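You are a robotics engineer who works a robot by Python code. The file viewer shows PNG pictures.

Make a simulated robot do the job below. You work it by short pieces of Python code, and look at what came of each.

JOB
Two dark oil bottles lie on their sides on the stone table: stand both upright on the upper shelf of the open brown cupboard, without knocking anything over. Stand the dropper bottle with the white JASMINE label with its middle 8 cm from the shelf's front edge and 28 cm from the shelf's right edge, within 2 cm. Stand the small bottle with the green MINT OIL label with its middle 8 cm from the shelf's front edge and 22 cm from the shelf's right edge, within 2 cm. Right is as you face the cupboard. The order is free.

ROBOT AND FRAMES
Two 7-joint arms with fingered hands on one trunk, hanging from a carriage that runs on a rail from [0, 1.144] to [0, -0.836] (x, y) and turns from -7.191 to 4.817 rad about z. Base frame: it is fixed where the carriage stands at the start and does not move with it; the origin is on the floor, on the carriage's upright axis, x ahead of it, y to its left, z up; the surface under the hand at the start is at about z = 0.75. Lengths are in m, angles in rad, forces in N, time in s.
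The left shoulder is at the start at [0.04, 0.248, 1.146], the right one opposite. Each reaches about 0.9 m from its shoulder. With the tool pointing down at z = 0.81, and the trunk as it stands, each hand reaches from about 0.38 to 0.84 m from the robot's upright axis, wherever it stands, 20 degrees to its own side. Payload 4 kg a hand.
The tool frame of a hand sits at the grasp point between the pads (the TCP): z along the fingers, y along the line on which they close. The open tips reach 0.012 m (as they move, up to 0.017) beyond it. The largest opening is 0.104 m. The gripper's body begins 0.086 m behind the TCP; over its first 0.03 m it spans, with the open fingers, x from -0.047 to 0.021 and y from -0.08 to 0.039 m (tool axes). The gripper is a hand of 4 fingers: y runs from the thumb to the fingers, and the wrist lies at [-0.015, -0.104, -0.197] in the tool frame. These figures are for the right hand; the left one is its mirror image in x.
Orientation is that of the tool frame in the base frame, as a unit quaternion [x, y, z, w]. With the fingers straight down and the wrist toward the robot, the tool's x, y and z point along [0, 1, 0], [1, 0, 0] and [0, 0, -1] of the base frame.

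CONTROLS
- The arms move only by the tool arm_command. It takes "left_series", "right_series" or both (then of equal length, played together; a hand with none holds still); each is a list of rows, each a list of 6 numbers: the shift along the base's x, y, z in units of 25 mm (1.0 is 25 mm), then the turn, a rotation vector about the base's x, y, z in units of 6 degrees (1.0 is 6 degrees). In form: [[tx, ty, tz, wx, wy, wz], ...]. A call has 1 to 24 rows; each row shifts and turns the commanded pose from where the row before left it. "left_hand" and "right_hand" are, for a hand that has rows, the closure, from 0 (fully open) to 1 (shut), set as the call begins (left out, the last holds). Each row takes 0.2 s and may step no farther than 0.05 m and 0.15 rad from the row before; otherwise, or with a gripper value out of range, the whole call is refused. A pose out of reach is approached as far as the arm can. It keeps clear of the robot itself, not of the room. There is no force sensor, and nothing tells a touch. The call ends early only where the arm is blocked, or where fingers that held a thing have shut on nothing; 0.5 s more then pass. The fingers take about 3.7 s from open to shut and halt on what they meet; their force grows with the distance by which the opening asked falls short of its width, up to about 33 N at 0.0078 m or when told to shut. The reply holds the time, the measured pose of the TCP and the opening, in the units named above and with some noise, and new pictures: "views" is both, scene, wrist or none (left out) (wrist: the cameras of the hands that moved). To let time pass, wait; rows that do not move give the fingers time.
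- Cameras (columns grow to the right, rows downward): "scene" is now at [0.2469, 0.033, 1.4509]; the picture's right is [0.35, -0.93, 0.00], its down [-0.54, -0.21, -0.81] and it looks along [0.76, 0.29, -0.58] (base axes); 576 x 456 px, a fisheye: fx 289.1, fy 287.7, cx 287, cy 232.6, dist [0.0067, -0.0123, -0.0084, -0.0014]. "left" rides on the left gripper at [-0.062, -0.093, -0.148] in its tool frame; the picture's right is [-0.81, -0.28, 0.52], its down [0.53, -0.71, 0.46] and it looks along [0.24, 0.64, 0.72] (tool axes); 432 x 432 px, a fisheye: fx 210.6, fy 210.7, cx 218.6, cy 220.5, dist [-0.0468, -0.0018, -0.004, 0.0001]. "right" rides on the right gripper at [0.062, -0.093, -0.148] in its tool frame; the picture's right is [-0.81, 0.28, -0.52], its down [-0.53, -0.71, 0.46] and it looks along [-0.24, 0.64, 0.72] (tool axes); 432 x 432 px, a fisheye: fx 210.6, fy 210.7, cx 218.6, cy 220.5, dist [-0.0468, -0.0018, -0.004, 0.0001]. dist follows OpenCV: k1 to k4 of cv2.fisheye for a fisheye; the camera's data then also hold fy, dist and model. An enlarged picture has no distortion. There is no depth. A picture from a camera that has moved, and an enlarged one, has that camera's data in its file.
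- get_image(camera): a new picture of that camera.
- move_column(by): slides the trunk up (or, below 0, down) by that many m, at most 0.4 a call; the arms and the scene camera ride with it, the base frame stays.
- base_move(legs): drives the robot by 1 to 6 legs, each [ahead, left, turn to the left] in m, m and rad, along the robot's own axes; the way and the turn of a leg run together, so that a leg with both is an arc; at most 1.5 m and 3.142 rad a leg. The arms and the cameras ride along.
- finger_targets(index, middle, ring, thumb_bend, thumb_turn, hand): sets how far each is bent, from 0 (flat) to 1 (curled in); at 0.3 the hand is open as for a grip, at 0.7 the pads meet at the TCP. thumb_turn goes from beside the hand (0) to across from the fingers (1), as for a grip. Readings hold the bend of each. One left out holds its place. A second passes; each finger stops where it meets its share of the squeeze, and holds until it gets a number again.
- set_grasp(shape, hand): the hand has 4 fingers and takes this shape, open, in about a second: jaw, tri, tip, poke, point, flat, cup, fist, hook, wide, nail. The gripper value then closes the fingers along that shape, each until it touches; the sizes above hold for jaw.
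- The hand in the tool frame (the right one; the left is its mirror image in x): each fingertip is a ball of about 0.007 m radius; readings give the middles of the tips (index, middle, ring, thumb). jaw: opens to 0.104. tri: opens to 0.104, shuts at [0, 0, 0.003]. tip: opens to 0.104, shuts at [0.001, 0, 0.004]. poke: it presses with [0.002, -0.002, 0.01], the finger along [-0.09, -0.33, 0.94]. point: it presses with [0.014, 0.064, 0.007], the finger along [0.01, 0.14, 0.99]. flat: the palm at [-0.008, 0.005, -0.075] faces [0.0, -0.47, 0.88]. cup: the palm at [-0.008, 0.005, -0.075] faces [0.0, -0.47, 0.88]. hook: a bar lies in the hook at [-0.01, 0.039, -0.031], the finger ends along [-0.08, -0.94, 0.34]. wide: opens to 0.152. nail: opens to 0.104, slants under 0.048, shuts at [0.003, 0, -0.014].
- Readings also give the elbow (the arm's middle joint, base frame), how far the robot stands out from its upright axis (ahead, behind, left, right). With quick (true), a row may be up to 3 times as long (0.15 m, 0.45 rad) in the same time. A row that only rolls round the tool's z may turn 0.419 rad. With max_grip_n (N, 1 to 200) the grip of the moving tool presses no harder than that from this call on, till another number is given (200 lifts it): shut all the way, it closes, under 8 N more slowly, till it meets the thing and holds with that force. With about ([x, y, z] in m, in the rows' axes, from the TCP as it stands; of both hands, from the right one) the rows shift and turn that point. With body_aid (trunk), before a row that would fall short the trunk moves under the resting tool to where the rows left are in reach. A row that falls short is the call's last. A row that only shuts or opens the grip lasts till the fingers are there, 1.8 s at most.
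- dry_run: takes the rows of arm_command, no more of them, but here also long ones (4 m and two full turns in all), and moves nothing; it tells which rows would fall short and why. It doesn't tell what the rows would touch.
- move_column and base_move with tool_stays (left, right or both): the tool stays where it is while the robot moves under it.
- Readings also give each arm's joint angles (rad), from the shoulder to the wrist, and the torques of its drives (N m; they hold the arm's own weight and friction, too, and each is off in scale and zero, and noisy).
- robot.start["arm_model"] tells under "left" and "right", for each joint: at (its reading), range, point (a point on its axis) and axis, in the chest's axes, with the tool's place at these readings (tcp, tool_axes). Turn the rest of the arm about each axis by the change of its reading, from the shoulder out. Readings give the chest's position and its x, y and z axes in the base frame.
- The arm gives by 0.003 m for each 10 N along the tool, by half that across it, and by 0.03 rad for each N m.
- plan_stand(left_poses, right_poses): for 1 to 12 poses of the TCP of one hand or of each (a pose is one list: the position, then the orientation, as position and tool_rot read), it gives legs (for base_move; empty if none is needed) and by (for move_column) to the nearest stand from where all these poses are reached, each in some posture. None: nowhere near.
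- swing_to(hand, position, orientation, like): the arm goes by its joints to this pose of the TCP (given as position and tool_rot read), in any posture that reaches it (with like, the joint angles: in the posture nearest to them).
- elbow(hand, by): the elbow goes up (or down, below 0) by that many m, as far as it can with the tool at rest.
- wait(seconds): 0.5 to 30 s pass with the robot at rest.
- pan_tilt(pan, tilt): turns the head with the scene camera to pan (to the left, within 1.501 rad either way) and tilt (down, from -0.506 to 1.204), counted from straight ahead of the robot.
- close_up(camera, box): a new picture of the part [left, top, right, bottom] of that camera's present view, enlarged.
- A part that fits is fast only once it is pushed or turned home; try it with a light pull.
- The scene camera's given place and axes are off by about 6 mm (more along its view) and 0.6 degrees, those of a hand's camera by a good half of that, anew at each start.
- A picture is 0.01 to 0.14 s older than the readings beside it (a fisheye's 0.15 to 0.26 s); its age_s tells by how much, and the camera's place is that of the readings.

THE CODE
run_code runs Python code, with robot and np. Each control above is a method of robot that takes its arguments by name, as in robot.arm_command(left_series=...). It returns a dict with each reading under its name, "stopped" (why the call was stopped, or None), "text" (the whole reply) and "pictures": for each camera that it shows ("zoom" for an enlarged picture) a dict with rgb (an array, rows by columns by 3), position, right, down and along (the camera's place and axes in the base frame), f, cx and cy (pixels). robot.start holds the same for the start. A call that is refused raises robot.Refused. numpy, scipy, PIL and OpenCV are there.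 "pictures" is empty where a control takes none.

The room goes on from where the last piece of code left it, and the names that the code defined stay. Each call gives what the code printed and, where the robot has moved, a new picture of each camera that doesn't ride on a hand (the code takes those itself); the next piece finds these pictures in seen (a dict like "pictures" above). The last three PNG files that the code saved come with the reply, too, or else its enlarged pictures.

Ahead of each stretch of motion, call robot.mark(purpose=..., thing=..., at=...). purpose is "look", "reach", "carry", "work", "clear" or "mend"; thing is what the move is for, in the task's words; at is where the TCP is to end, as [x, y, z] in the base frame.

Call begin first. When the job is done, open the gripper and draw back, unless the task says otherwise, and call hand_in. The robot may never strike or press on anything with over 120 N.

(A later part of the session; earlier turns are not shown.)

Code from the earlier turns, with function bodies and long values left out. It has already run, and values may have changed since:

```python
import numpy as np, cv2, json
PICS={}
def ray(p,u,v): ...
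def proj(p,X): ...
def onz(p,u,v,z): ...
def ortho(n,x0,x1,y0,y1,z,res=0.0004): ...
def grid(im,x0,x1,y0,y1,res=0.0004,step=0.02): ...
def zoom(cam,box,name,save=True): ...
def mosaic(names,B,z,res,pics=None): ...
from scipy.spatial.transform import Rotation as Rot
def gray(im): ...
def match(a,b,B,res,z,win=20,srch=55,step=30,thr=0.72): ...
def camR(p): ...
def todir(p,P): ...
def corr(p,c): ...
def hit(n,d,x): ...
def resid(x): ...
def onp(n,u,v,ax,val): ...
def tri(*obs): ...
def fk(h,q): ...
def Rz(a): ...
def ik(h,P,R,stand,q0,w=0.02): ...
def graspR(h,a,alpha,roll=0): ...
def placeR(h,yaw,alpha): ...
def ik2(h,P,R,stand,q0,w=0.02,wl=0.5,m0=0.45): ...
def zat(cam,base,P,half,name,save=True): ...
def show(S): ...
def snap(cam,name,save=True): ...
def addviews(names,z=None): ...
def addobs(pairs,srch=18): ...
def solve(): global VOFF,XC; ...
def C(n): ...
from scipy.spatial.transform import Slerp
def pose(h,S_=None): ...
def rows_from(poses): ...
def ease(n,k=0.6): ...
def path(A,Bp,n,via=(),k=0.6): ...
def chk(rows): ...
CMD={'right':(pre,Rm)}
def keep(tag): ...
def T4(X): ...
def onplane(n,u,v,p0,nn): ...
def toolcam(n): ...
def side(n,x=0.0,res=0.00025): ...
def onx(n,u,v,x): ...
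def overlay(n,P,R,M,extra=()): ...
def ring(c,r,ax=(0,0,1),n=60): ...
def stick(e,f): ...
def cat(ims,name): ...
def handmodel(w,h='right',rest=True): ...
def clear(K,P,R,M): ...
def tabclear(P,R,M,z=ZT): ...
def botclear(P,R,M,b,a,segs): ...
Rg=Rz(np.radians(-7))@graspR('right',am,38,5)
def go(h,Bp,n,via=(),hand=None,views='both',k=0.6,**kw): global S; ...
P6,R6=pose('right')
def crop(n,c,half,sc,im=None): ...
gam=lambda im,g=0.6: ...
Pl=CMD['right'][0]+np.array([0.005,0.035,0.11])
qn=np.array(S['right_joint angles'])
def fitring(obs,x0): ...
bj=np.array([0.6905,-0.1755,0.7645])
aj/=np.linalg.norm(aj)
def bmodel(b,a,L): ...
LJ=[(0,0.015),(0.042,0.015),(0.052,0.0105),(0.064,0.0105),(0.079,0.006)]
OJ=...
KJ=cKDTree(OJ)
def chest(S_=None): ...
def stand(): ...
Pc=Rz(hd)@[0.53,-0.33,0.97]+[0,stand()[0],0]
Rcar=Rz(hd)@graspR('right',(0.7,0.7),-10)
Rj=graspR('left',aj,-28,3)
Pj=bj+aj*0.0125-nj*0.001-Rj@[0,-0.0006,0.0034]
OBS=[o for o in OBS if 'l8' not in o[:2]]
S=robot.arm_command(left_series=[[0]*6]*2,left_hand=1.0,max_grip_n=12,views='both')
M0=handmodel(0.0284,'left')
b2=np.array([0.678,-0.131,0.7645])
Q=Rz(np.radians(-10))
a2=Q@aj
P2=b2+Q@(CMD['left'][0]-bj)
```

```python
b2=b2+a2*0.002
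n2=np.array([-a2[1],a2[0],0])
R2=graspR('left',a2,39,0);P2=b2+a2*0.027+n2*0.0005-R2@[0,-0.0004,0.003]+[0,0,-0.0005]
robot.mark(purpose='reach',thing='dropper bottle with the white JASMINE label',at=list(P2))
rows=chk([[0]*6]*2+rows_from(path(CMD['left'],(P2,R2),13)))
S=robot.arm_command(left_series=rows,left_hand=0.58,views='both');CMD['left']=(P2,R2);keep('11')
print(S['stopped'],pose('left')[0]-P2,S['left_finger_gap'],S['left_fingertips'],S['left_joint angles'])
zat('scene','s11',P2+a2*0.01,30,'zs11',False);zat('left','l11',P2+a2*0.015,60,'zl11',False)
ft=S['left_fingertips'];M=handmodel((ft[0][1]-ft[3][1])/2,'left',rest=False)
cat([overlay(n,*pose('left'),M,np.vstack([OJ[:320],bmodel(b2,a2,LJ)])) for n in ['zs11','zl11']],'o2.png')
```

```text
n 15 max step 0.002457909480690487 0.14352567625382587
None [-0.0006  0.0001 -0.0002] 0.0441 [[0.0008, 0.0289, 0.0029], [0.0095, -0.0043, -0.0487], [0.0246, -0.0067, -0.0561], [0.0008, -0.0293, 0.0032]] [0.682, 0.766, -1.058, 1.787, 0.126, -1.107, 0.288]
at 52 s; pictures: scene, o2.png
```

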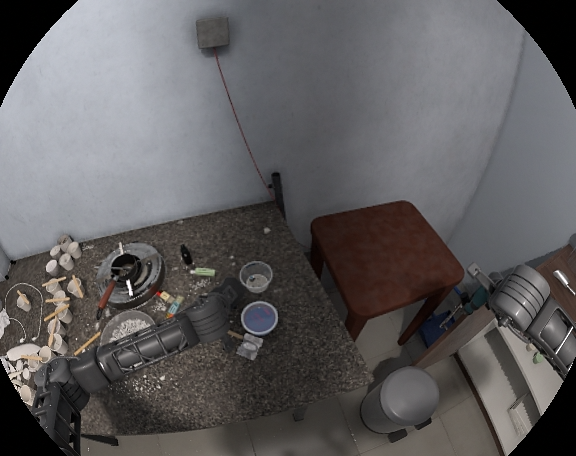

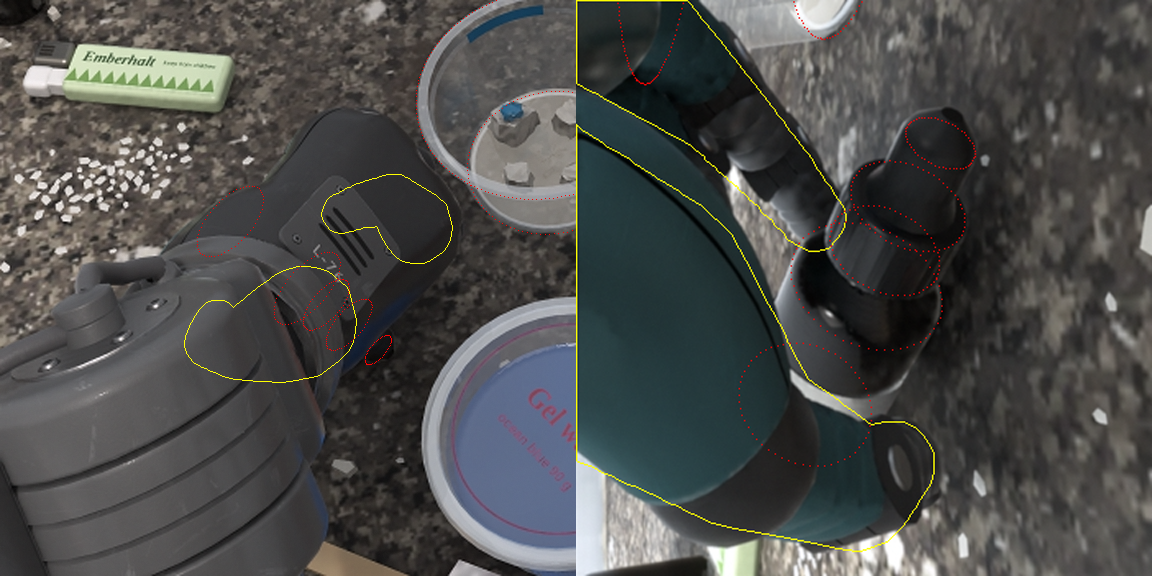

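```python
S=robot.arm_command(left_series=[[0]*6]*2,left_hand=1.0,max_grip_n=14,views='wrist');print(S['stopped'],S['left_finger_gap'],S['left_fingertips']);keep('12')
P12,R12=pose('left')
BOXL=None
u,v=proj(C('l12'),P2+a2*0.015);BOXL=[u-60,v-60,u+60,v+60]
zoom('left',BOXL,'zl12',False)
if S['left_finger_gap']>0.02:
    robot.mark(purpose='carry',thing='dropper bottle with the white JASMINE label',at=[-0.15,-1.33,0.44])
    go('left',(P2+[-0.03,0.02,0.17],R2),8,via=[P2+[0,0,0.07]]);keep('13')
    zoom('left',BOXL,'zl13',False)
    cat([gam(PICS[n]['rgb'],0.75) for n in ['zl12','zl13']],'o2.png')
for nm,ob in [('top back l',[('zc1',61,80),('zc8',122,68)]),('top front l',[('zc1',44,126),('zc8',82,174)]),('button',[('zc1b',284,74),('zc8',503,173)])]:print(nm,tri(*ob))
print('plinth',onp('zc8',102,428,2,0),onp('zc8',410,476,2,0),'side foot',onp('zc8',415,485,2,0),onp('zc8',96,435,2,0))
```

```text
None 0.025 [[-0.002, 0.0175, 0.0041], [0.0083, -0.003, -0.0551], [0.0247, -0.0074, -0.0617], [0.0006, -0.021, 0.0026]]
n 8 max step 0.034838734457482035 0.0
stopped None t 55.7 pos [ 0.6221 -0.1287  0.935 ] err [-0.0005 -0.0001 -0.0013] [ 0.28 -0.05  0.29] gap 0.025 [[-0.002, 0.0175, 0.0041], [0.0085, -0.0013, -0.0586], [0.026, -0.0056, -0.0652], [-0.0014, -0.0209, 0.003]] [0.853, 0.888, -0.906, 2.114, 0.414, -1.443, 0.169]
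top back l (array([ 0.382, -1.618,  0.783]), [0.0017, 0.0017])
top front l (array([ 0.3728, -1.1543,  0.8171]), [0.0007, 0.0007])
button (array([-0.3038, -1.2558,  0.8353]), [0.0006, 0.0006])
plinth [ 0.3543 -1.2113  0.    ] [-0.4059 -1.2139  0.    ] side foot [-0.4142 -1.1912  0.    ] [ 0.3653 -1.1879 -0.    ]
at 56 s; pictures: scene, o2.png
```

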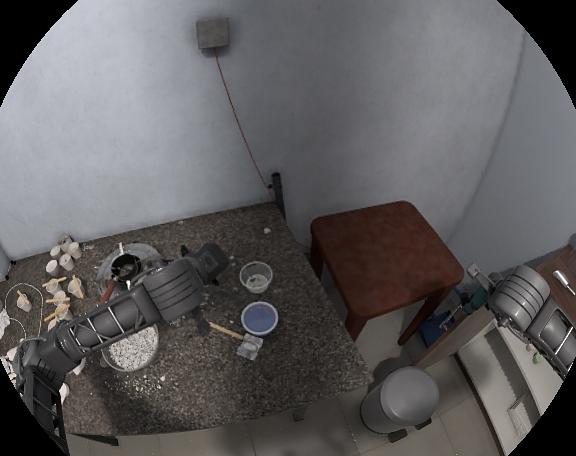

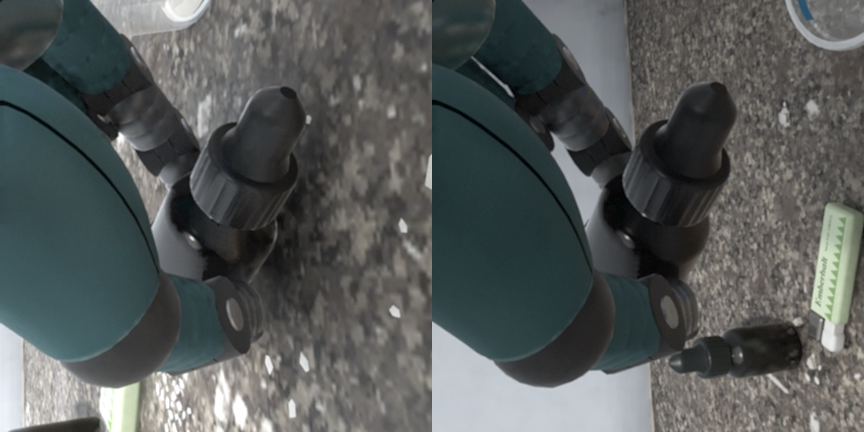

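```python
YF=-1.19
t=onp('zc1b',419,147,1,YF);print('top fr',t,onp('zc8',82,174,1,YF))
s=onp('zc1b',301,398,0,-0.397);print('shelf fr',s)
print('door r',onp('zc1',423,251,2,t[2]),'door l',onp('zc8',22,340,2,t[2]),onp('zc8',46,528,2,0.06))
qRn=np.array(S['right_joint angles']);qLn=np.array(S['left_joint angles']);print(qRn,qLn,S['left_elbow'],S['right_elbow'])
qR0=np.array([1.2,0.2,-2.0,1.2,-2.6,1.4,0.2]);qL0=np.array([0.6,0.1,-1.0,1.2,-0.5,-1.2,2.5])
for st in [(-0.62,-1.7,0.9),(-0.62,-1.85,0.9),(-0.66,-1.78,0.9),(-0.66,-1.78,0.95)]:
    print(st)
    for h,P,yaw,q0 in [('right',[-0.18,-1.29,0.465],-90,qR0),('right',[-0.18,-1.29,0.465],-100,qR0),('right',[-0.27,-1.12,0.52],-100,qR0),('left',[-0.12,-1.29,0.47],-135,qL0),('left',[-0.12,-1.29,0.47],-145,qL0),('left',[0.07,-1.12,0.52],-135,qL0)]:
        q,e,pts,mg=ik2(h,P,placeR(h,yaw,38),st,q0);print('  ',h,P,yaw,q.round(2),round(e,3),pts[3].round(2),pts[5].round(2),round(mg,2))
```

```text
top fr [-0.4188 -1.19    0.8003] [ 0.3806 -1.19    0.7918]
shelf fr [-0.397  -1.1969  0.4527]
door r [-0.5341 -0.7906  0.8003] door l [ 0.3743 -0.7948  0.8003] [ 0.4176 -0.8968  0.06  ]
[ 1.257  1.215 -1.176  2.131 -2.267  1.611 -1.466] [ 0.853  0.888 -0.906  2.114  0.414 -1.443  0.169] [0.4039, 0.2354, 1.0153] [-0.0651, -0.6859, 1.1141]
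(-0.62, -1.7, 0.9)
   right [-0.18, -1.29, 0.465] -90 [ 1.31  0.02 -2.23  1.02 -2.55  1.33  0.23] 0.0 [-0.27 -0.94  0.8 ] [-0.08 -1.13  0.57] 0.31
   right [-0.18, -1.29, 0.465] -100 [ 1.24 -0.08 -2.16  0.82 -2.49  1.42  0.2 ] 0.0 [-0.24 -0.93  0.78] [-0.05 -1.15  0.57] 0.32
   right [-0.27, -1.12, 0.52] -100 [ 1.53  0.4  -2.32  1.86 -2.52  1.74  0.58] 0.0 [-0.39 -0.92  0.87] [-0.14 -0.98  0.63] 0.25
   left [-0.12, -1.29, 0.47] -135 [ 0.65  0.05 -1.06  1.1  -0.45 -0.99  2.51] 0.0 [ 0.2  -0.9   0.65] [-0.08 -1.1   0.58] 0.45
   left [-0.12, -1.29, 0.47] -145 [ 0.65  0.13 -1.07  1.16 -0.36 -0.82  2.38] 0.0 [ 0.23 -0.9   0.65] [-0.05 -1.11  0.58] 0.53
   left [0.07, -1.12, 0.52] -135 [ 0.24  0.77 -1.02  2.13 -0.44 -1.24  2.52] 0.0 [ 0.44 -0.79  0.66] [ 0.11 -0.93  0.63] 0.38
(-0.62, -1.85, 0.9)
   right [-0.18, -1.29, 0.465] -90 [ 1.23 -0.19 -2.21  0.77 -2.58  1.22  0.1 ] 0.0 [-0.25 -0.89  0.78] [-0.08 -1.13  0.57] 0.21
   right [-0.18, -1.29, 0.465] -100 [ 1.11 -0.37 -2.17  0.41 -2.51  1.26  0.03] 0.002 [-0.19 -0.87  0.75] [-0.05 -1.15  0.57] 0.03
   right [-0.27, -1.12, 0.52] -100 [ 1.52  0.23 -2.29  1.74 -2.52  1.68  0.5 ] 0.0 [-0.39 -0.88  0.86] [-0.14 -0.98  0.63] 0.28
   left [-0.12, -1.29, 0.47] -135 [ 0.56  0.22 -0.97  1.28 -0.45 -1.08  2.51] 0.0 [ 0.22 -0.92  0.64] [-0.08 -1.1   0.58] 0.49
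   left [-0.12, -1.29, 0.47] -145 [ 0.58  0.32 -1.    1.34 -0.36 -0.91  2.42] 0.0 [ 0.25 -0.93  0.64] [-0.05 -1.11  0.58] 0.58
   left [0.07, -1.12, 0.52] -135 [-0.03  0.83 -0.78  2.22 -0.51 -1.26  2.55] 0.0 [ 0.44 -0.8   0.67] [ 0.11 -0.93  0.63] 0.3
(-0.66, -1.78, 0.9)
   right [-0.18, -1.29, 0.465] -90 [ 1.32 -0.02 -2.24  1.13 -2.58  1.38  0.27] 0.0 [-0.29 -0.96  0.8 ] [-0.08 -1.13  0.57] 0.28
   right [-0.18, -1.29, 0.465] -100 [ 1.25 -0.1  -2.17  0.96 -2.51  1.48  0.25] 0.0 [-0.26 -0.95  0.78] [-0.05 -1.15  0.57] 0.3
   right [-0.27, -1.12, 0.52] -100 [ 1.54  0.32 -2.35  1.91 -2.51  1.76  0.63] 0.0 [-0.4  -0.94  0.87] [-0.14 -0.98  0.63] 0.22
   left [-0.12, -1.29, 0.47] -135 [ 0.53  0.18 -1.03  1.35 -0.49 -1.12  2.51] 0.0 [ 0.23 -0.93  0.63] [-0.08 -1.1   0.58] 0.49
   left [-0.12, -1.29, 0.47] -145 [ 0.54  0.27 -1.05  1.4  -0.39 -0.96  2.42] 0.0 [ 0.26 -0.94  0.63] [-0.05 -1.11  0.58] 0.58
   left [0.07, -1.12, 0.52] -135 [ 0.    0.82 -0.91  2.25 -0.57 -1.3   2.55] 0.0 [ 0.45 -0.82  0.66] [ 0.11 -0.93  0.63] 0.26
(-0.66, -1.78, 0.95)
   right [-0.18, -1.29, 0.465] -90 [ 1.19 -0.08 -2.27  0.93 -2.62  1.3   0.27] 0.0 [-0.26 -0.94  0.81] [-0.08 -1.13  0.57] 0.24
   right [-0.18, -1.29, 0.465] -100 [ 1.11 -0.19 -2.2   0.7  -2.55  1.37  0.23] 0.0 [-0.22 -0.93  0.79] [-0.05 -1.15  0.57] 0.21
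   right [-0.27, -1.12, 0.52] -100 [ 1.42  0.28 -2.37  1.79 -2.58  1.72  0.66] 0.0 [-0.38 -0.94  0.88] [-0.14 -0.98  0.63] 0.2
   left [-0.12, -1.29, 0.47] -135 [ 0.45  0.09 -0.94  1.17 -0.64 -0.98  2.55] 0.0 [ 0.21 -0.91  0.67] [-0.08 -1.1   0.58] 0.45
   left [-0.12, -1.29, 0.47] -145 [ 0.53  0.22 -1.08  1.24 -0.49 -0.86  2.53] 0.0 [ 0.24 -0.93  0.68] [-0.05 -1.11  0.58] 0.47
   left [0.07, -1.12, 0.52] -135 [-0.13  0.7  -0.81  2.11 -0.68 -1.15  2.55] 0.0 [ 0.43 -0.78  0.69] [ 0.11 -0.93  0.63] 0.4
at 56 s; pictures: none, as the robot has not moved
```

```python
def track(h,poses,st,q):
    out=[]
    for P,R in poses:
        q,e,pts,mg=ik(h,P,R,st,q,w=0.02);out.append((q,e,pts,mg))
    return out
o=track('right',path((Pl,Rg),(Pc,Rcar),16,via=[[0.80,0.44,0.97]]),(0.518,0.8168,1.1475),qn);print('pred',o[-1][0],'real',qRn)
o=track('left',path((P2,Q@Rj),(P2,R2),13)+path((P2,R2),CMD['left'],8),stand(),np.array([0.724,0.723,-0.707,1.161,1.674,-1.054,-0.447]));print('pred',o[13][0],o[-1][0],'real',qLn)
robot.mark(purpose='carry',thing='both oil bottles, to the upper shelf of the cupboard',at=[-0.18,-1.28,0.47])
h0=S['robot x, y, heading'][2];h1=-1.76;dy=-0.64-S['chest position'][1]
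S=robot.base_move(legs=[[0,0,h1-h0],[dy*np.sin(h1),dy*np.cos(h1),0]]);show(S);print(S['left_elbow'],S['right_elbow'])
S=robot.pan_tilt(pan=0.0,tilt=1.0);keep('14')
CMD['left']=pose('left');CMD['right']=pose('right')
snap('scene','s14')
```

```text
pred [ 1.2373  1.2072 -1.1601  2.1227 -2.2799  1.608  -1.4717] real [ 1.257  1.215 -1.176  2.131 -2.267  1.611 -1.466]
pred [ 0.6482  0.7507 -1.0098  1.7833  0.1147 -1.1088  0.2543] [ 0.8214  0.875  -0.8618  2.1113  0.4102 -1.4439  0.1409] real [ 0.853  0.888 -0.906  2.114  0.414 -1.443  0.169]
stopped None
time_s 62.4
left_position [0.1385, -1.2493, 0.9363]
left_tool_rot [0.878, -0.343, 0.312, 0.12]
left_finger_gap 0.025
left_fingertips [[-0.002, 0.0175, 0.0041], [0.0085, -0.0013, -0.0586], [0.026, -0.0056, -0.0652], [-0.0014, -0.0209, 0.003]]
left_joint angles [0.853, 0.887, -0.906, 2.114, 0.414, -1.443, 0.169]
right_position [-0.4209, -1.1007, 0.9703]
right_tool_rot [0.881, -0.466, 0.077, 0.039]
right_finger_gap 0.0167
right_fingertips [[0.0001, 0.0123, 0.0051], [-0.0082, -0.0029, -0.0588], [-0.0249, -0.0044, -0.0656], [0.0009, -0.0174, 0.0028]]
right_joint angles [1.257, 1.215, -1.176, 2.131, -2.267, 1.611, -1.466]
robot x, y, heading [-0.0031, -0.6431, -1.754]
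chest position [0.0013, -0.645, 1.1466]
[0.4342, -0.9493, 1.0156] [-0.5662, -0.7167, 1.1139]
at 64 s; pictures: scene, s14.png
```

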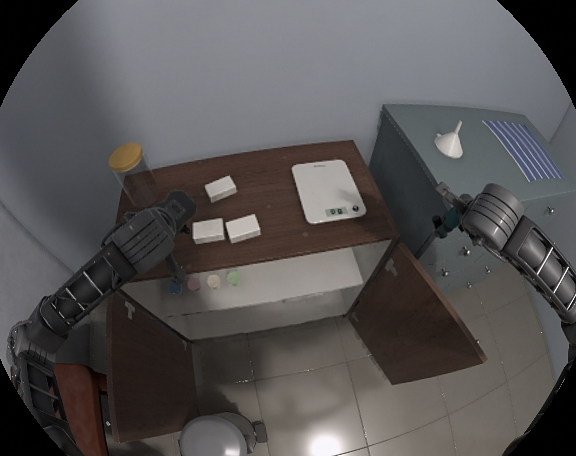

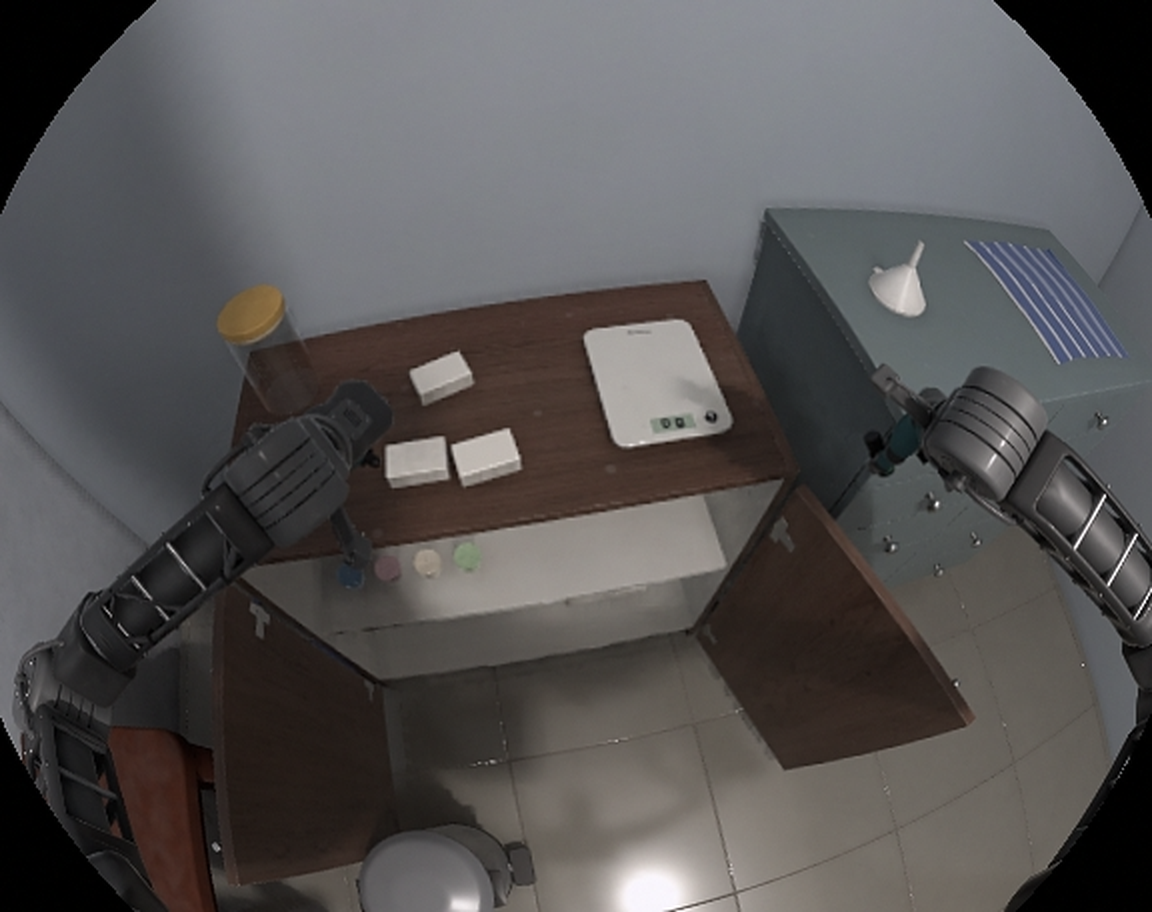

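```python
zoom('scene',[325,215,410,300],'zc14');zoom('scene',[160,245,250,335],'zc14b');zoom('scene',[280,135,380,235],'zc14c');
```

```text
zc14 6.05 times; it has an f, cx and cy of its own (576, 576, 3)
zc14b 5.48 times; it has an f, cx and cy of its own (576, 576, 3)
zc14c 5.32 times; it has an f, cx and cy of its own (576, 576, 3)
at 64 s; pictures: zc14.png, zc14b.png, zc14c.png
```

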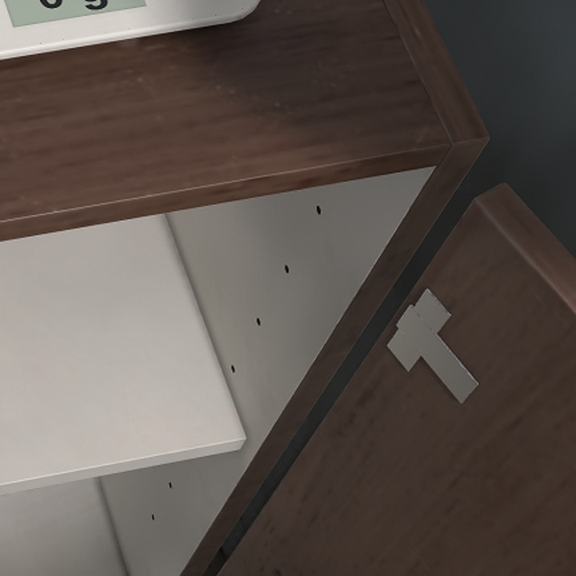

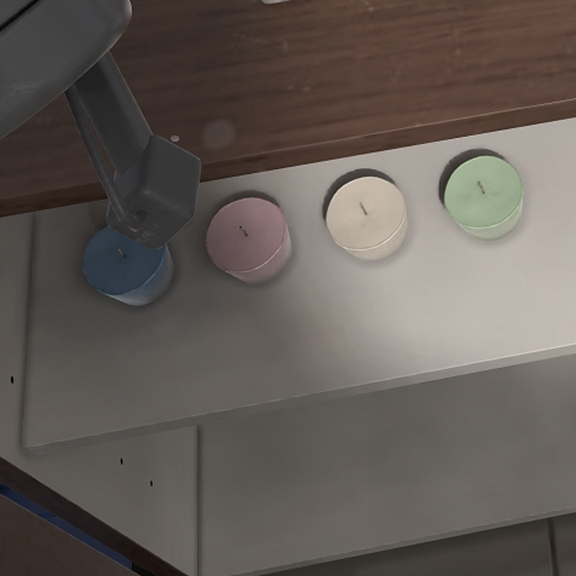

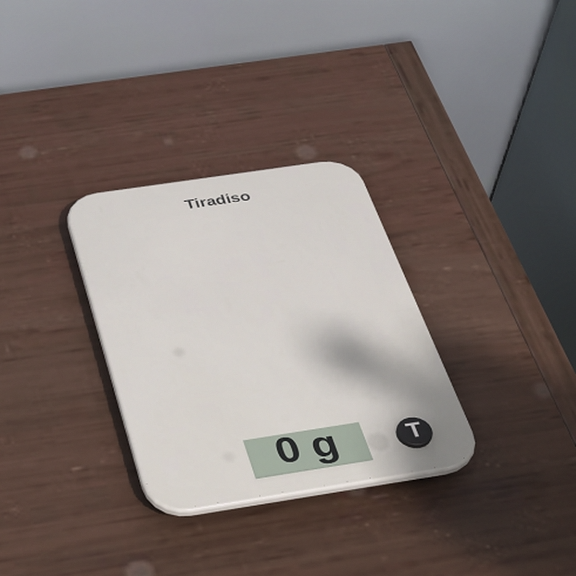

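```python
for nm,ob in [('shelf corner',[('zc1b',302,398),('zc14',246,438)]),('top corner',[('zc1b',419,147),('zc14',490,139)]),('under corner',[('zc1b',393,160),('zc14',437,166)]),('hole1',[('zc1b',343.5,230),('zc14',319,210)]),('hole2',[('zc1b',327,276),('zc14',287,269)]),('hole3',[('zc1b',312,320.5),('zc14',258.5,322)]),('hole4',[('zc1b',297,363),('zc14',233,369)]),('button',[('zc1b',284,74),('zc8',503,173),('zc14c',414,432)]),('door r',[('zc1',423,251),('s14',487,359)]),('door l',[('zc8',22,340),('s14',114,441)]),('green',[('zc1',128,186),('zc14b',484,192)])]:print(nm,tri(*ob))
sc=tri(('zc1b',302,398),('zc14',246,438))[0]
print(onp('zc14',0,485,2,sc[2]),onp('zc14',166,215,2,sc[2]),onp('zc14b',22,448,2,sc[2]),onp('zc14b',575,343,2,sc[2]))
st=stand();print(st)
qRn=np.array(S['right_joint angles']);qLn=np.array(S['left_joint angles'])
def rep(o,idx=None):
    print('  worst margin',round(min(x[3] for x in o),2),'err',round(max(x[1] for x in o),3))
    for x in (o if idx is None else [o[i] for i in idx]):print('   ',x[0].round(2),'elbow',x[2][3].round(2),'wrist',x[2][5].round(2))
for yaw in [-90,-100]:
    W=(np.array([-0.21,-1.10,0.80]),placeR('right',yaw,38))
    o=track('right',path(CMD['right'],W,12),st,qRn);rep(o,[6,-1]);q=o[-1][0]
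    st2=(st[0],st[1],st[2]-0.24)
    o=track('right',path((W[0]-[0,0,0.24],W[1]),([-0.18,-1.28,0.475],W[1]),8),st2,q);rep(o,[0,-1])
q=qLn
for dz in np.linspace(0,0.24,6):
    q,e,pts,mg=ik('left',*CMD['left'],(st[0],st[1],st[2]-dz),q);print(dz,q.round(2),pts[3].round(3),round(mg,2))
qLw=q
```

```text
shelf corner (array([-0.3996, -1.2002,  0.4498]), [0.0002, 0.0002])
top corner (array([-0.417, -1.187,  0.802]), [0.0003, 0.0003])
under corner (array([-0.399 , -1.1878,  0.7841]), [0.0003, 0.0003])
hole1 (array([-0.4003, -1.2375,  0.6597]), [0.0004, 0.0004])
hole2 (array([-0.3998, -1.2371,  0.5966]), [0.0003, 0.0003])
hole3 (array([-0.4   , -1.2368,  0.5328]), [0.0005, 0.0005])
hole4 (array([-0.4   , -1.237 ,  0.4684]), [0.0003, 0.0003])
button (array([-0.3143, -1.2813,  0.8207]), [0.0006, 0.0017, 0.0012])
door r (array([-0.5362, -0.7931,  0.7977]), [0.0004, 0.0004])
door l (array([ 0.3671, -0.7806,  0.8154]), [0.0022, 0.0022])
green (array([ 0.064 , -1.2973,  0.4872]), [0.0003, 0.0003])
[-0.248  -1.2002  0.4498] [-0.4003 -1.3551  0.4498] [ 0.3588 -1.2014  0.4498] [ 0.0215 -1.2012  0.4498]
(np.float64(-0.6449), np.float64(-1.7574834739455698), np.float64(1.1466))
  worst margin 0.02 err 0.0
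    [ 1.02  1.   -1.34  2.29 -2.8   1.73 -0.71] elbow [-0.54 -0.76  1.05] wrist [-0.24 -0.96  1.04]
    [ 1.31  0.47 -2.03  2.04 -2.84  1.93  0.3 ] elbow [-0.43 -0.9   1.05] wrist [-0.11 -0.94  0.91]
  worst margin 0.02 err 0.0
    [ 1.31  0.47 -2.04  2.04 -2.84  1.93  0.3 ] elbow [-0.42 -0.9   0.82] wrist [-0.11 -0.94  0.67]
    [ 1.19  0.09 -1.99  1.14 -2.81  1.46  0.13] elbow [-0.31 -0.93  0.77] wrist [-0.08 -1.12  0.58]
  worst margin 0.02 err 0.0
    [ 1.03  0.94 -1.35  2.26 -2.81  1.83 -0.65] elbow [-0.53 -0.78  1.04] wrist [-0.23 -0.96  1.04]
    [ 1.4   0.33 -2.1   1.94 -2.57  1.99  0.51] elbow [-0.39 -0.93  1.08] wrist [-0.08 -0.96  0.91]
  worst margin 0.02 err 0.0
    [ 1.4   0.33 -2.1   1.94 -2.57  1.99  0.51] elbow [-0.39 -0.93  0.84] wrist [-0.08 -0.96  0.67]
    [ 1.23 -0.05 -2.09  0.97 -2.58  1.51  0.22] elbow [-0.26 -0.94  0.78] wrist [-0.05 -1.14  0.58]
0.0 [ 0.85  0.89 -0.9   2.12  0.42 -1.45  0.17] [ 0.436 -0.951  1.014] 0.4
0.048 [ 0.94  0.88 -0.86  2.13  0.51 -1.53  0.13] [ 0.431 -0.964  0.981] 0.38
0.096 [ 1.03  0.85 -0.81  2.12  0.59 -1.62  0.08] [ 0.422 -0.978  0.949] 0.39
0.14400000000000002 [ 1.13  0.81 -0.78  2.09  0.66 -1.7   0.04] [ 0.411 -0.993  0.92 ] 0.31
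0.192 [ 1.23  0.77 -0.75  2.03  0.71 -1.77 -0.  ] [ 0.398 -1.007  0.893] 0.23
0.24 [ 1.34  0.72 -0.73  1.96  0.76 -1.84 -0.05] [ 0.383 -1.019  0.87 ] 0.16
at 64 s; pictures: none, as the robot has not moved
```

```python
def boxd(X,lo,hi):return np.linalg.norm(np.maximum(np.maximum(np.array(lo)-X,X-np.array(hi)),0),axis=1)
def doord(X,a,b):
    a=np.array(a);b=np.array(b);t=np.clip((X[:,:2]-a)@(b-a)/((b-a)@(b-a)),0,1);d=np.linalg.norm(X[:,:2]-a-np.outer(t,b-a),axis=1)
    return np.hypot(np.maximum(d-0.012,0),np.maximum(X[:,2]-0.803,0))
def env(X):
    return {'doorL':doord(X,[0.385,-1.19],[0.372,-0.79]),'doorR':doord(X,[-0.415,-1.18],[-0.53,-0.79]),'top':boxd(X,[-0.42,-1.6,0.784],[0.385,-1.187,0.803]),'items':boxd(X,[-0.35,-1.5,0.8],[0.35,-1.25,0.84]),'shelf':boxd(X,[-0.42,-1.6,0.432],[0.385,-1.2,0.45]),'table':boxd(X,[0.31,-0.46,0],[1,1,0.75])}
def armsph(pts):
    o=[]
    for a,b,r0,r1 in [(pts[1],pts[3],0.07,0.065),(pts[3],pts[5],0.065,0.05)]:
        for t in np.linspace(0,1,12):o.append(list(a+(b-a)*t)+[r0+(r1-r0)*t])
    return np.array(o)
HM={h:handmodel(0.02,h) for h in ['left','right']}
def body(h,P,R,pts):
    M=HM[h];return np.vstack([armsph(pts),np.c_[P+M[:,:3]@R.T,M[:,3]]])
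def evalp(h,poses,st,q,other=None):
    o=track(h,poses,st,q);c={}
    for (P,R),x in zip(poses,o):
        Bd=body(h,P,R,x[2])
        for k,v in env(Bd[:,:3]).items():c[k]=min(c.get(k,9),round(float((v-Bd[:,3]).min()),3))
        if other is not None:
            d=np.linalg.norm(Bd[:,None,:3]-other[None,:,:3],axis=2)-Bd[:,None,3]-other[None,:,3];c['other']=min(c.get('other',9),round(float(d.min()),3))
    print('  margin',round(min(x[3] for x in o),2),'err',round(max(x[1] for x in o),3),c,'end',o[-1][0].round(2),o[-1][2][3].round(2));return o
DZ=0.18;st2=(st[0],st[1],st[2]-DZ)
for yaw,Wp,via in [(-90,[-0.24,-1.11,0.71],[]),(-95,[-0.24,-1.11,0.71],[]),(-100,[-0.27,-1.11,0.71],[]),(-90,[-0.30,-1.11,0.71],[])]:
    print(yaw,Wp);W=(np.array(Wp),placeR('right',yaw,38))
    o=evalp('right',path(CMD['right'],W,12,via),st,qRn)
    o=evalp('right',path((W[0]-[0,0,DZ],W[1]),([-0.18,-1.28,0.475],placeR('right',-92,38)),8),st2,o[-1][0])
q=qLn
for dz in np.linspace(0,DZ,6):q,e,pts,mg=ik('left',*CMD['left'],(st[0],st[1],st[2]-dz),q)
qLw=q
for yaw,via in [(-140,[[0.0,-1.08,0.95],[-0.05,-1.0,0.55]]),(-150,[[0.0,-1.08,0.95],[-0.05,-1.0,0.55]]),(-140,[[-0.08,-1.08,0.98],[-0.08,-1.02,0.55]]),(-150,[[-0.08,-1.08,0.98],[-0.08,-1.02,0.55]])]:
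    print(yaw,via);o=evalp('left',path(CMD['left'],([-0.11,-1.26,0.51],placeR('left',yaw,39)),24,via),st2,qLw)
```

```text
-90 [-0.24, -1.11, 0.71]
  margin 0.02 err 0.001 {'doorL': 0.446, 'doorR': 0.071, 'top': 0.067, 'items': 0.13, 'shelf': 0.265, 'table': 0.608} end [ 1.3   0.39 -2.25  1.82 -2.84  1.73  0.48] [-0.4  -0.91  1.04]
  margin 0.02 err 0.0 {'doorL': 0.386, 'doorR': 0.032, 'top': 0.127, 'items': 0.165, 'shelf': 0.015, 'table': 0.558} end [ 1.11 -0.06 -2.14  0.86 -2.72  1.33  0.22] [-0.26 -0.92  0.81]
-95 [-0.24, -1.11, 0.71]
  margin 0.02 err 0.001 {'doorL': 0.432, 'doorR': 0.071, 'top': 0.068, 'items': 0.131, 'shelf': 0.264, 'table': 0.606} end [ 1.22  0.4  -2.15  1.78 -2.84  1.8   0.44] [-0.4  -0.9   1.02]
  margin 0.02 err 0.0 {'doorL': 0.386, 'doorR': 0.024, 'top': 0.129, 'items': 0.165, 'shelf': 0.015, 'table': 0.558} end [ 1.09 -0.04 -2.08  0.86 -2.77  1.34  0.19] [-0.26 -0.92  0.8 ]
-100 [-0.27, -1.11, 0.71]
  margin 0.02 err 0.001 {'doorL': 0.45, 'doorR': 0.059, 'top': 0.069, 'items': 0.132, 'shelf': 0.264, 'table': 0.625} end [ 1.19  0.45 -2.09  1.77 -2.84  1.82  0.44] [-0.42 -0.89  1.02]
  margin 0.02 err 0.0 {'doorL': 0.386, 'doorR': 0.012, 'top': 0.129, 'items': 0.164, 'shelf': 0.015, 'table': 0.558} end [ 1.07 -0.04 -2.04  0.86 -2.8   1.34  0.18] [-0.26 -0.92  0.8 ]
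-90 [-0.3, -1.11, 0.71]
  margin 0.02 err 0.001 {'doorL': 0.506, 'doorR': 0.044, 'top': 0.067, 'items': 0.131, 'shelf': 0.265, 'table': 0.64} end [ 1.41  0.47 -2.4   1.87 -2.84  1.62  0.55] [-0.43 -0.9   1.08]
  margin 0.02 err 0.0 {'doorL': 0.386, 'doorR': 0.036, 'top': 0.124, 'items': 0.165, 'shelf': 0.015, 'table': 0.558} end [ 1.14 -0.08 -2.22  0.86 -2.64  1.31  0.25] [-0.25 -0.93  0.82]
-140 [[0.0, -1.08, 0.95], [-0.05, -1.0, 0.55]]
  margin 0.02 err 0.0 {'doorL': -0.046, 'doorR': 0.274, 'top': 0.053, 'items': 0.086, 'shelf': 0.05, 'table': 0.275} end [ 0.46  0.19 -1.    1.35 -0.52 -0.99  2.44] [ 0.24 -0.89  0.68]
-150 [[0.0, -1.08, 0.95], [-0.05, -1.0, 0.55]]
  margin 0.05 err 0.0 {'doorL': -0.061, 'doorR': 0.28, 'top': 0.053, 'items': 0.085, 'shelf': 0.05, 'table': 0.272} end [ 0.41  0.23 -0.91  1.39 -0.44 -0.8   2.24] [ 0.26 -0.88  0.68]
-140 [[-0.08, -1.08, 0.98], [-0.08, -1.02, 0.55]]
  margin 0.02 err 0.0 {'doorL': -0.018, 'doorR': 0.274, 'top': 0.051, 'items': 0.086, 'shelf': 0.05, 'table': 0.282} end [ 0.56  0.24 -1.15  1.35 -0.44 -1.04  2.55] [ 0.25 -0.92  0.7 ]
-150 [[-0.08, -1.08, 0.98], [-0.08, -1.02, 0.55]]
  margin 0.02 err 0.0 {'doorL': -0.032, 'doorR': 0.279, 'top': 0.051, 'items': 0.086, 'shelf': 0.05, 'table': 0.278} end [ 0.46  0.27 -0.98  1.39 -0.41 -0.82  2.31] [ 0.27 -0.9   0.69]
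at 64 s; pictures: none, as the robot has not moved
```

```python
from scipy.interpolate import CubicSpline,PchipInterpolator
from scipy.spatial.transform import RotationSpline
def spl(W,n,k=0.5):
    d=[0]
    for a,b in zip(W[:-1],W[1:]):d.append(d[-1]+np.hypot(np.linalg.norm(np.array(b[0])-a[0])/0.05,Rot.from_matrix(b[1]@a[1].T).magnitude()/0.15))
    cs=PchipInterpolator(d,np.array([w[0] for w in W],float));rs=CubicSpline(d,[Rot.from_matrix(w[1]@W[0][1].T).as_rotvec() for w in W],bc_type='natural')
    return [(cs(t),Rot.from_rotvec(rs(t)).as_matrix()@W[0][1]) for t in ease(n,k)*d[-1]]
qf=np.array([1.11,-0.06,-2.14,0.86,-2.72,1.33,0.22]);Rf=placeR('right',-92,38)
for Wp,yaw,al in [([-0.33,-1.05,0.50],-85,55),([-0.33,-1.02,0.45],-80,60),([-0.32,-1.04,0.47],-70,65)]:
    pp=spl([([-0.18,-1.28,0.475],Rf),([-0.19,-1.2,0.52],Rf),(Wp,placeR('right',yaw,al))],12)
    o=evalp('right',pp,st2,qf);print(o[-1][2][5])
OTH=body('right',*pp[-1],o[-1][2])
RL0=CMD['left'][1]
def mixR(A,B_,t):return Slerp([0,1],Rot.from_matrix([A,B_]))(t).as_matrix()
for yaw in [-135,-145]:
  RF=placeR('left',yaw,39)
  for t1,t2 in [(0.1,0.5),(0.3,0.7),(0.0,0.3)]:
    W=[CMD['left'],([-0.08,-1.13,0.90],mixR(RL0,RF,t1)),([-0.13,-1.11,0.66],mixR(RL0,RF,t2)),([-0.12,-1.22,0.52],RF)]
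    print(yaw,t1,t2);o=evalp('left',spl(W,24),st2,qLw,OTH);print('   ',np.array([x[0] for x in o]).min(0).round(2),np.array([x[0] for x in o]).max(0).round(2))
```

```text
margin 0.05 err 0.0 {'doorL': 0.386, 'doorR': 0.016, 'top': 0.113, 'items': 0.155, 'shelf': 0.015, 'table': 0.558} end [ 1.42  0.66 -2.41  1.99 -2.81  1.49  0.27] [-0.48 -0.86  0.9 ]
[-0.2369 -0.9159  0.6529]
  margin 0.02 err 0.0 {'doorL': 0.386, 'doorR': 0.01, 'top': 0.111, 'items': 0.155, 'shelf': 0.015, 'table': 0.558} end [ 1.37  0.6  -2.51  1.93 -2.84  1.41  0.28] [-0.47 -0.87  0.89]
[-0.2466 -0.8919  0.6133]
  margin 0.04 err 0.0 {'doorL': 0.386, 'doorR': 0.021, 'top': 0.111, 'items': 0.155, 'shelf': 0.015, 'table': 0.558} end [ 1.47  0.63 -2.51  1.97 -2.83  1.3   0.06] [-0.47 -0.87  0.92]
[-0.2551 -0.9131  0.6424]
-135 0.1 0.5
  margin 0.02 err 0.0 {'doorL': 0.031, 'doorR': 0.253, 'top': 0.043, 'items': 0.086, 'shelf': 0.06, 'table': 0.284, 'other': 0.059} end [ 0.63  0.25 -1.34  1.44 -0.38 -1.28  2.7 ] [ 0.25 -0.93  0.71]
    [ 0.63  0.25 -1.49  1.44 -0.38 -1.99  0.01] [ 1.46  0.78 -0.76  2.08  0.7  -1.28  2.7 ]
-135 0.3 0.7
  margin 0.02 err 0.0 {'doorL': 0.027, 'doorR': 0.255, 'top': 0.043, 'items': 0.086, 'shelf': 0.06, 'table': 0.284, 'other': 0.073} end [ 0.7   0.26 -1.43  1.44 -0.33 -1.3   2.76] [ 0.25 -0.95  0.72]
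    [ 0.7   0.26 -1.51  1.44 -0.33 -1.99  0.01] [ 1.42  0.78 -0.76  2.1   0.7  -1.3   2.76]
-135 0.0 0.3
  margin 0.02 err 0.0 {'doorL': 0.032, 'doorR': 0.238, 'top': 0.045, 'items': 0.085, 'shelf': 0.06, 'table': 0.284, 'other': 0.039} end [ 0.61  0.24 -1.3   1.44 -0.41 -1.27  2.68] [ 0.25 -0.93  0.71]
    [ 0.61  0.22 -1.53  1.44 -0.41 -1.99  0.01] [ 1.49  0.78 -0.76  2.08  0.7  -1.27  2.68]
-145 0.1 0.5
  margin 0.02 err 0.0 {'doorL': 0.01, 'doorR': 0.255, 'top': 0.043, 'items': 0.085, 'shelf': 0.06, 'table': 0.284, 'other': 0.075} end [ 0.59  0.33 -1.28  1.5  -0.39 -1.08  2.58] [ 0.28 -0.93  0.71]
    [ 0.59  0.26 -1.43  1.5  -0.39 -1.99  0.01] [ 1.45  0.78 -0.76  2.08  0.7  -1.08  2.58]
-145 0.3 0.7
  margin 0.02 err 0.0 {'doorL': 0.007, 'doorR': 0.258, 'top': 0.042, 'items': 0.086, 'shelf': 0.06, 'table': 0.284, 'other': 0.089} end [ 0.6   0.33 -1.29  1.5  -0.38 -1.09  2.59] [ 0.28 -0.93  0.71]
    [ 0.6   0.3  -1.38  1.5  -0.38 -1.99  0.01] [ 1.36  0.78 -0.76  2.12  0.7  -1.09  2.59]
-145 0.0 0.3
  margin 0.02 err 0.0 {'doorL': 0.015, 'doorR': 0.238, 'top': 0.045, 'items': 0.085, 'shelf': 0.06, 'table': 0.284, 'other': 0.054} end [ 0.58  0.33 -1.26  1.5  -0.39 -1.08  2.57] [ 0.28 -0.92  0.71]
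    [ 0.58  0.23 -1.5   1.5  -0.39 -1.99  0.01] [ 1.49  0.78 -0.76  2.08  0.7  -1.08  2.57]
at 64 s; pictures: none, as the robot has not moved
```

```python
RR0=CMD['right'][1]
for DZ in [0.15,0.17]:
  st2=(st[0],st[1],st[2]-DZ);qa=qLn;qb=qRn
  for dz in np.linspace(0,DZ,6):
    qa,e,pa,mg=ik('left',*CMD['left'],(st[0],st[1],st[2]-dz),qa);qb,e,pb,mg=ik('right',*CMD['right'],(st[0],st[1],st[2]-dz),qb)
  print('DZ',DZ,qa.round(2),pa[3],qb.round(2),pb[3])
  OL=body('left',*CMD['left'],pa);OR=body('right',*CMD['right'],pb)
  for yaw in [-85,-92]:
    RF=placeR('right',yaw,38)
    for t1,t2 in [(0.45,0.85),(0.3,0.7)]:
      W=[CMD['right'],([-0.25,-1.11,0.74],mixR(RR0,RF,t1)),([-0.19,-1.14,0.57],mixR(RR0,RF,t2)),([-0.18,-1.28,0.475],RF)]
      print('R',yaw,t1,t2);o=evalp('right',spl(W,22),st2,qb,OL);print('   ',np.array([x[0] for x in o]).min(0).round(2),np.array([x[0] for x in o]).max(0).round(2))
  for yaw in [-125,-135]:
    RF=placeR('left',yaw,39)
    for t1,t2 in [(0.2,0.6)]:
      W=[CMD['left'],([-0.11,-1.13,0.89],mixR(RL0,RF,t1)),([-0.17,-1.12,0.66],mixR(RL0,RF,t2)),([-0.12,-1.28,0.48],RF)]
      print('L',yaw,t1,t2);o=evalp('left',spl(W,24),st2,qa,OR);print('   ',np.array([x[0] for x in o]).min(0).round(2),np.array([x[0] for x in o]).max(0).round(2))
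```

```text
DZ 0.15 [ 1.14  0.81 -0.77  2.08  0.66 -1.71  0.03] [ 0.4098 -0.9944  0.916 ] [ 1.52  1.1  -1.03  2.01 -2.07  1.89 -1.63] [-0.5561 -0.7536  1.0034]
R -85 0.45 0.85
  margin 0.02 err 0.0 {'doorL': 0.406, 'doorR': 0.013, 'top': 0.063, 'items': 0.127, 'shelf': 0.015, 'table': 0.569, 'other': 0.238} end [ 1.06 -0.04 -2.16  0.82 -2.82  1.2   0.22] [-0.26 -0.91  0.82]
    [ 1.06 -0.04 -2.18  0.82 -2.84  1.2  -1.63] [ 1.52  1.1  -1.03  2.27 -2.07  1.89  0.29]
R -85 0.3 0.7
  margin 0.02 err 0.0 {'doorL': 0.406, 'doorR': 0.006, 'top': 0.061, 'items': 0.125, 'shelf': 0.015, 'table': 0.569, 'other': 0.235} end [ 1.05 -0.04 -2.15  0.82 -2.84  1.2   0.22] [-0.27 -0.91  0.82]
    [ 1.05 -0.04 -2.15  0.82 -2.84  1.2  -1.63] [ 1.52  1.1  -1.03  2.24 -2.07  1.89  0.22]
R -92 0.45 0.85
  margin 0.02 err 0.0 {'doorL': 0.386, 'doorR': 0.01, 'top': 0.064, 'items': 0.128, 'shelf': 0.015, 'table': 0.569, 'other': 0.234} end [ 0.99 -0.11 -2.05  0.67 -2.83  1.26  0.18] [-0.24 -0.9   0.81]
    [ 0.99 -0.11 -2.07  0.67 -2.84  1.26 -1.63] [ 1.52  1.1  -1.03  2.27 -2.07  1.89  0.26]
R -92 0.3 0.7
  margin 0.02 err 0.0 {'doorL': 0.386, 'doorR': 0.005, 'top': 0.062, 'items': 0.126, 'shelf': 0.015, 'table': 0.569, 'other': 0.232} end [ 0.99 -0.11 -2.04  0.67 -2.84  1.26  0.18] [-0.24 -0.9   0.81]
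    [ 0.99 -0.11 -2.05  0.67 -2.84  1.26 -1.63] [ 1.52  1.1  -1.03  2.23 -2.07  1.89  0.19]
L -125 0.2 0.6
  margin 0.02 err 0.0 {'doorL': 0.043, 'doorR': 0.199, 'top': 0.036, 'items': 0.086, 'shelf': 0.02, 'table': 0.303, 'other': 0.17} end [ 0.7  -0.02 -1.36  0.84 -0.41 -1.14  2.93] [ 0.16 -0.93  0.75]
    [ 0.68 -0.02 -1.5   0.84 -0.41 -1.99  0.03] [ 1.36  0.81 -0.77  2.11  0.66 -1.14  2.93]
L -135 0.2 0.6
  margin 0.02 err 0.0 {'doorL': 0.043, 'doorR': 0.213, 'top': 0.035, 'items': 0.085, 'shelf': 0.02, 'table': 0.303, 'other': 0.172} end [ 0.65  0.09 -1.29  0.97 -0.47 -0.98  2.81] [ 0.2  -0.93  0.74]
    [ 0.63  0.09 -1.42  0.97 -0.47 -1.99  0.03] [ 1.32  0.81 -0.77  2.11  0.66 -0.98  2.81]
DZ 0.17 [ 1.18  0.79 -0.76  2.06  0.69 -1.74  0.02] [ 0.4043 -1.0003  0.9048] [ 1.56  1.08 -1.02  1.98 -2.06  1.92 -1.65] [-0.5532 -0.7603  0.9901]
R -85 0.45 0.85
  margin 0.02 err 0.0 {'doorL': 0.406, 'doorR': -0.006, 'top': 0.063, 'items': 0.127, 'shelf': 0.015, 'table': 0.561, 'other': 0.238} end [ 1.11  0.01 -2.13  0.93 -2.83  1.25  0.21] [-0.28 -0.92  0.82]
    [ 1.08  0.01 -2.15  0.93 -2.84  1.25 -1.65] [ 1.56  1.08 -1.02  2.28 -2.06  1.92  0.26]
R -85 0.3 0.7
  margin 0.02 err 0.0 {'doorL': 0.406, 'doorR': -0.007, 'top': 0.061, 'items': 0.125, 'shelf': 0.015, 'table': 0.561, 'other': 0.235} end [ 1.1   0.01 -2.12  0.93 -2.84  1.26  0.2 ] [-0.28 -0.92  0.81]
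    [ 1.09  0.01 -2.12  0.93 -2.84  1.26 -1.65] [ 1.56  1.08 -1.02  2.24 -2.06  1.92  0.2 ]
R -92 0.45 0.85
  margin 0.02 err 0.0 {'doorL': 0.386, 'doorR': -0.006, 'top': 0.064, 'items': 0.128, 'shelf': 0.015, 'table': 0.561, 'other': 0.234} end [ 1.04 -0.06 -2.03  0.8  -2.83  1.32  0.17] [-0.26 -0.91  0.8 ]
    [ 1.04 -0.06 -2.04  0.8  -2.84  1.32 -1.65] [ 1.56  1.08 -1.02  2.27 -2.06  1.92  0.24]
R -92 0.3 0.7
  margin 0.02 err 0.0 {'doorL': 0.386, 'doorR': -0.007, 'top': 0.062, 'items': 0.126, 'shelf': 0.015, 'table': 0.561, 'other': 0.232} end [ 1.04 -0.05 -2.02  0.8  -2.84  1.32  0.17] [-0.26 -0.91  0.8 ]
    [ 1.04 -0.05 -2.02  0.8  -2.84  1.32 -1.65] [ 1.56  1.08 -1.02  2.23 -2.06  1.92  0.18]
L -125 0.2 0.6
  margin 0.02 err 0.0 {'doorL': 0.034, 'doorR': 0.199, 'top': 0.036, 'items': 0.086, 'shelf': 0.02, 'table': 0.29, 'other': 0.17} end [ 0.73  0.03 -1.39  0.95 -0.34 -1.2   2.9 ] [ 0.18 -0.94  0.74]
    [ 0.73  0.03 -1.53  0.95 -0.34 -1.99  0.02] [ 1.43  0.79 -0.76  2.09  0.69 -1.2   2.9 ]
L -135 0.2 0.6
  margin 0.02 err 0.0 {'doorL': 0.034, 'doorR': 0.213, 'top': 0.035, 'items': 0.085, 'shelf': 0.02, 'table': 0.29, 'other': 0.172} end [ 0.68  0.13 -1.32  1.06 -0.41 -1.04  2.78] [ 0.21 -0.94  0.73]
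    [ 0.67  0.13 -1.45  1.06 -0.41 -1.99  0.02] [ 1.39  0.79 -0.76  2.09  0.69 -1.04  2.78]
at 64 s; pictures: none, as the robot has not moved
```

```python
amT=R6.T@np.array([0.014,0.049,-0.001]);amT/=np.linalg.norm(amT);bmT=R6.T@(np.array([0.850,0.311,0.7605])-P6);print('mint axis in tool',amT,bmT)
def upright(R,aT):
    w=R@aT;ax=np.cross(w,[0,0,1]);ang=np.arctan2(np.linalg.norm(ax),w[2]);return Rot.from_rotvec(ax/np.linalg.norm(ax)*ang).as_matrix()@R
DZ=0.15;st2=(st[0],st[1],st[2]-DZ)
for yaw in [-85,-92]:
  RF=upright(placeR('right',yaw,38),amT)
  W=(np.array([-0.21,-1.14,0.70]),RF)
  o=evalp('right',path(CMD['right'],W,14),st,qRn)
  o=evalp('right',path((W[0]-[0,0,DZ],RF),([-0.18,-1.28,0.473],RF),8),st2,o[-1][0])
  print(robot.dry_run(right_series=chk(rows_from(path(CMD['right'],W,15))))['text'])
```

```text
mint axis in tool [ 0.7984 -0.1619 -0.58  ] [-0.0146  0.0023  0.0144]
  margin 0.02 err 0.001 {'doorL': 0.45, 'doorR': 0.075, 'top': 0.046, 'items': 0.111, 'shelf': 0.243, 'table': 0.625} end [ 1.36  0.34 -2.31  1.77 -2.84  1.51  0.58] [-0.39 -0.92  1.06]
  margin 0.02 err 0.0 {'doorL': 0.425, 'doorR': 0.071, 'top': 0.115, 'items': 0.159, 'shelf': 0.009, 'table': 0.569} end [ 1.13  0.   -2.24  0.92 -2.75  1.1   0.39] [-0.28 -0.92  0.84]
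n 15 max step 0.036722253777464485 0.10261576341782551
every row is in reach
right fingertips at the last pose, as now bent (base frame): [[-0.223, -1.145, 0.697], [-0.217, -1.088, 0.729], [-0.216, -1.072, 0.719], [-0.193, -1.142, 0.702]]
  margin 0.02 err 0.001 {'doorL': 0.43, 'doorR': 0.075, 'top': 0.047, 'items': 0.112, 'shelf': 0.244, 'table': 0.618} end [ 1.24  0.36 -2.15  1.72 -2.84  1.62  0.53] [-0.39 -0.91  1.03]
  margin 0.02 err 0.0 {'doorL': 0.404, 'doorR': 0.05, 'top': 0.11, 'items': 0.155, 'shelf': 0.009, 'table': 0.569} end [ 1.05 -0.04 -2.1   0.81 -2.77  1.18  0.34] [-0.26 -0.91  0.82]
n 15 max step 0.036722253777464485 0.11044566970653932
every row is in reach
right fingertips at the last pose, as now bent (base frame): [[-0.223, -1.144, 0.697], [-0.21, -1.088, 0.729], [-0.207, -1.072, 0.719], [-0.194, -1.144, 0.702]]
at 64 s; pictures: scene
```

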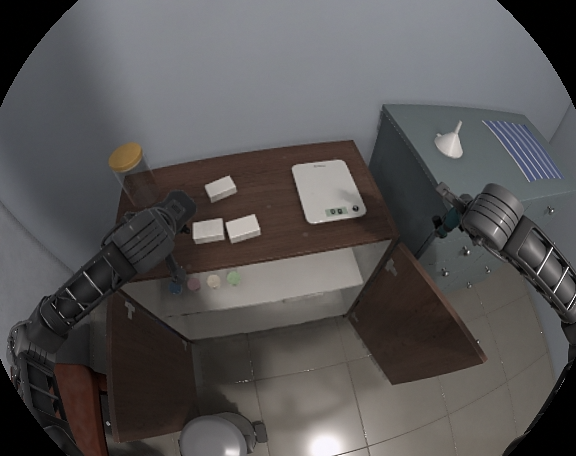

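```python
robot.mark(purpose='carry',thing='small bottle with the green MINT OIL label',at=[-0.18,-1.278,0.471])
CARRY_R=CMD['right']
RF=upright(placeR('right',-88,38),amT)
go('right',(np.array([-0.21,-1.135,0.70]),RF),15);keep('15');print(S['right_elbow'],S['chest position'])
zat('scene','s15',CMD['right'][0],20,'zs15',False);zat('right','r15',CMD['right'][0]+[0,0,0.005],42,'zr15',False)
LM=[(0,0.011),(0.03,0.011),(0.037,0.0095),(0.050,0.0095)]
P,R=pose('right')
cat([gam(overlay(n,None,None,[],bmodel(P+R@bmT,R@amT,LM)),0.8) for n in ['zs15','zr15']],'o2.png')
snap('left','l15')
```

```text
n 15 max step 0.0366652034677624 0.10585758345912606
stopped None t 67.0 pos [-0.2092 -1.1351  0.7013] err [ 0.0008 -0.0001  0.0013] [-0.19  0.12  0.15] gap 0.0165 [[0.0016, 0.0143, 0.0041], [-0.0082, -0.0029, -0.0588], [-0.0249, -0.0044, -0.0656], [0.0, -0.0165, 0.0026]] [1.292, 0.368, -2.225, 1.768, -2.861, 1.576, 0.545]
[-0.3984, -0.91, 1.0406] [0.0009, -0.6449, 1.1463]
at 67 s; pictures: scene, o2.png, l15.png
```

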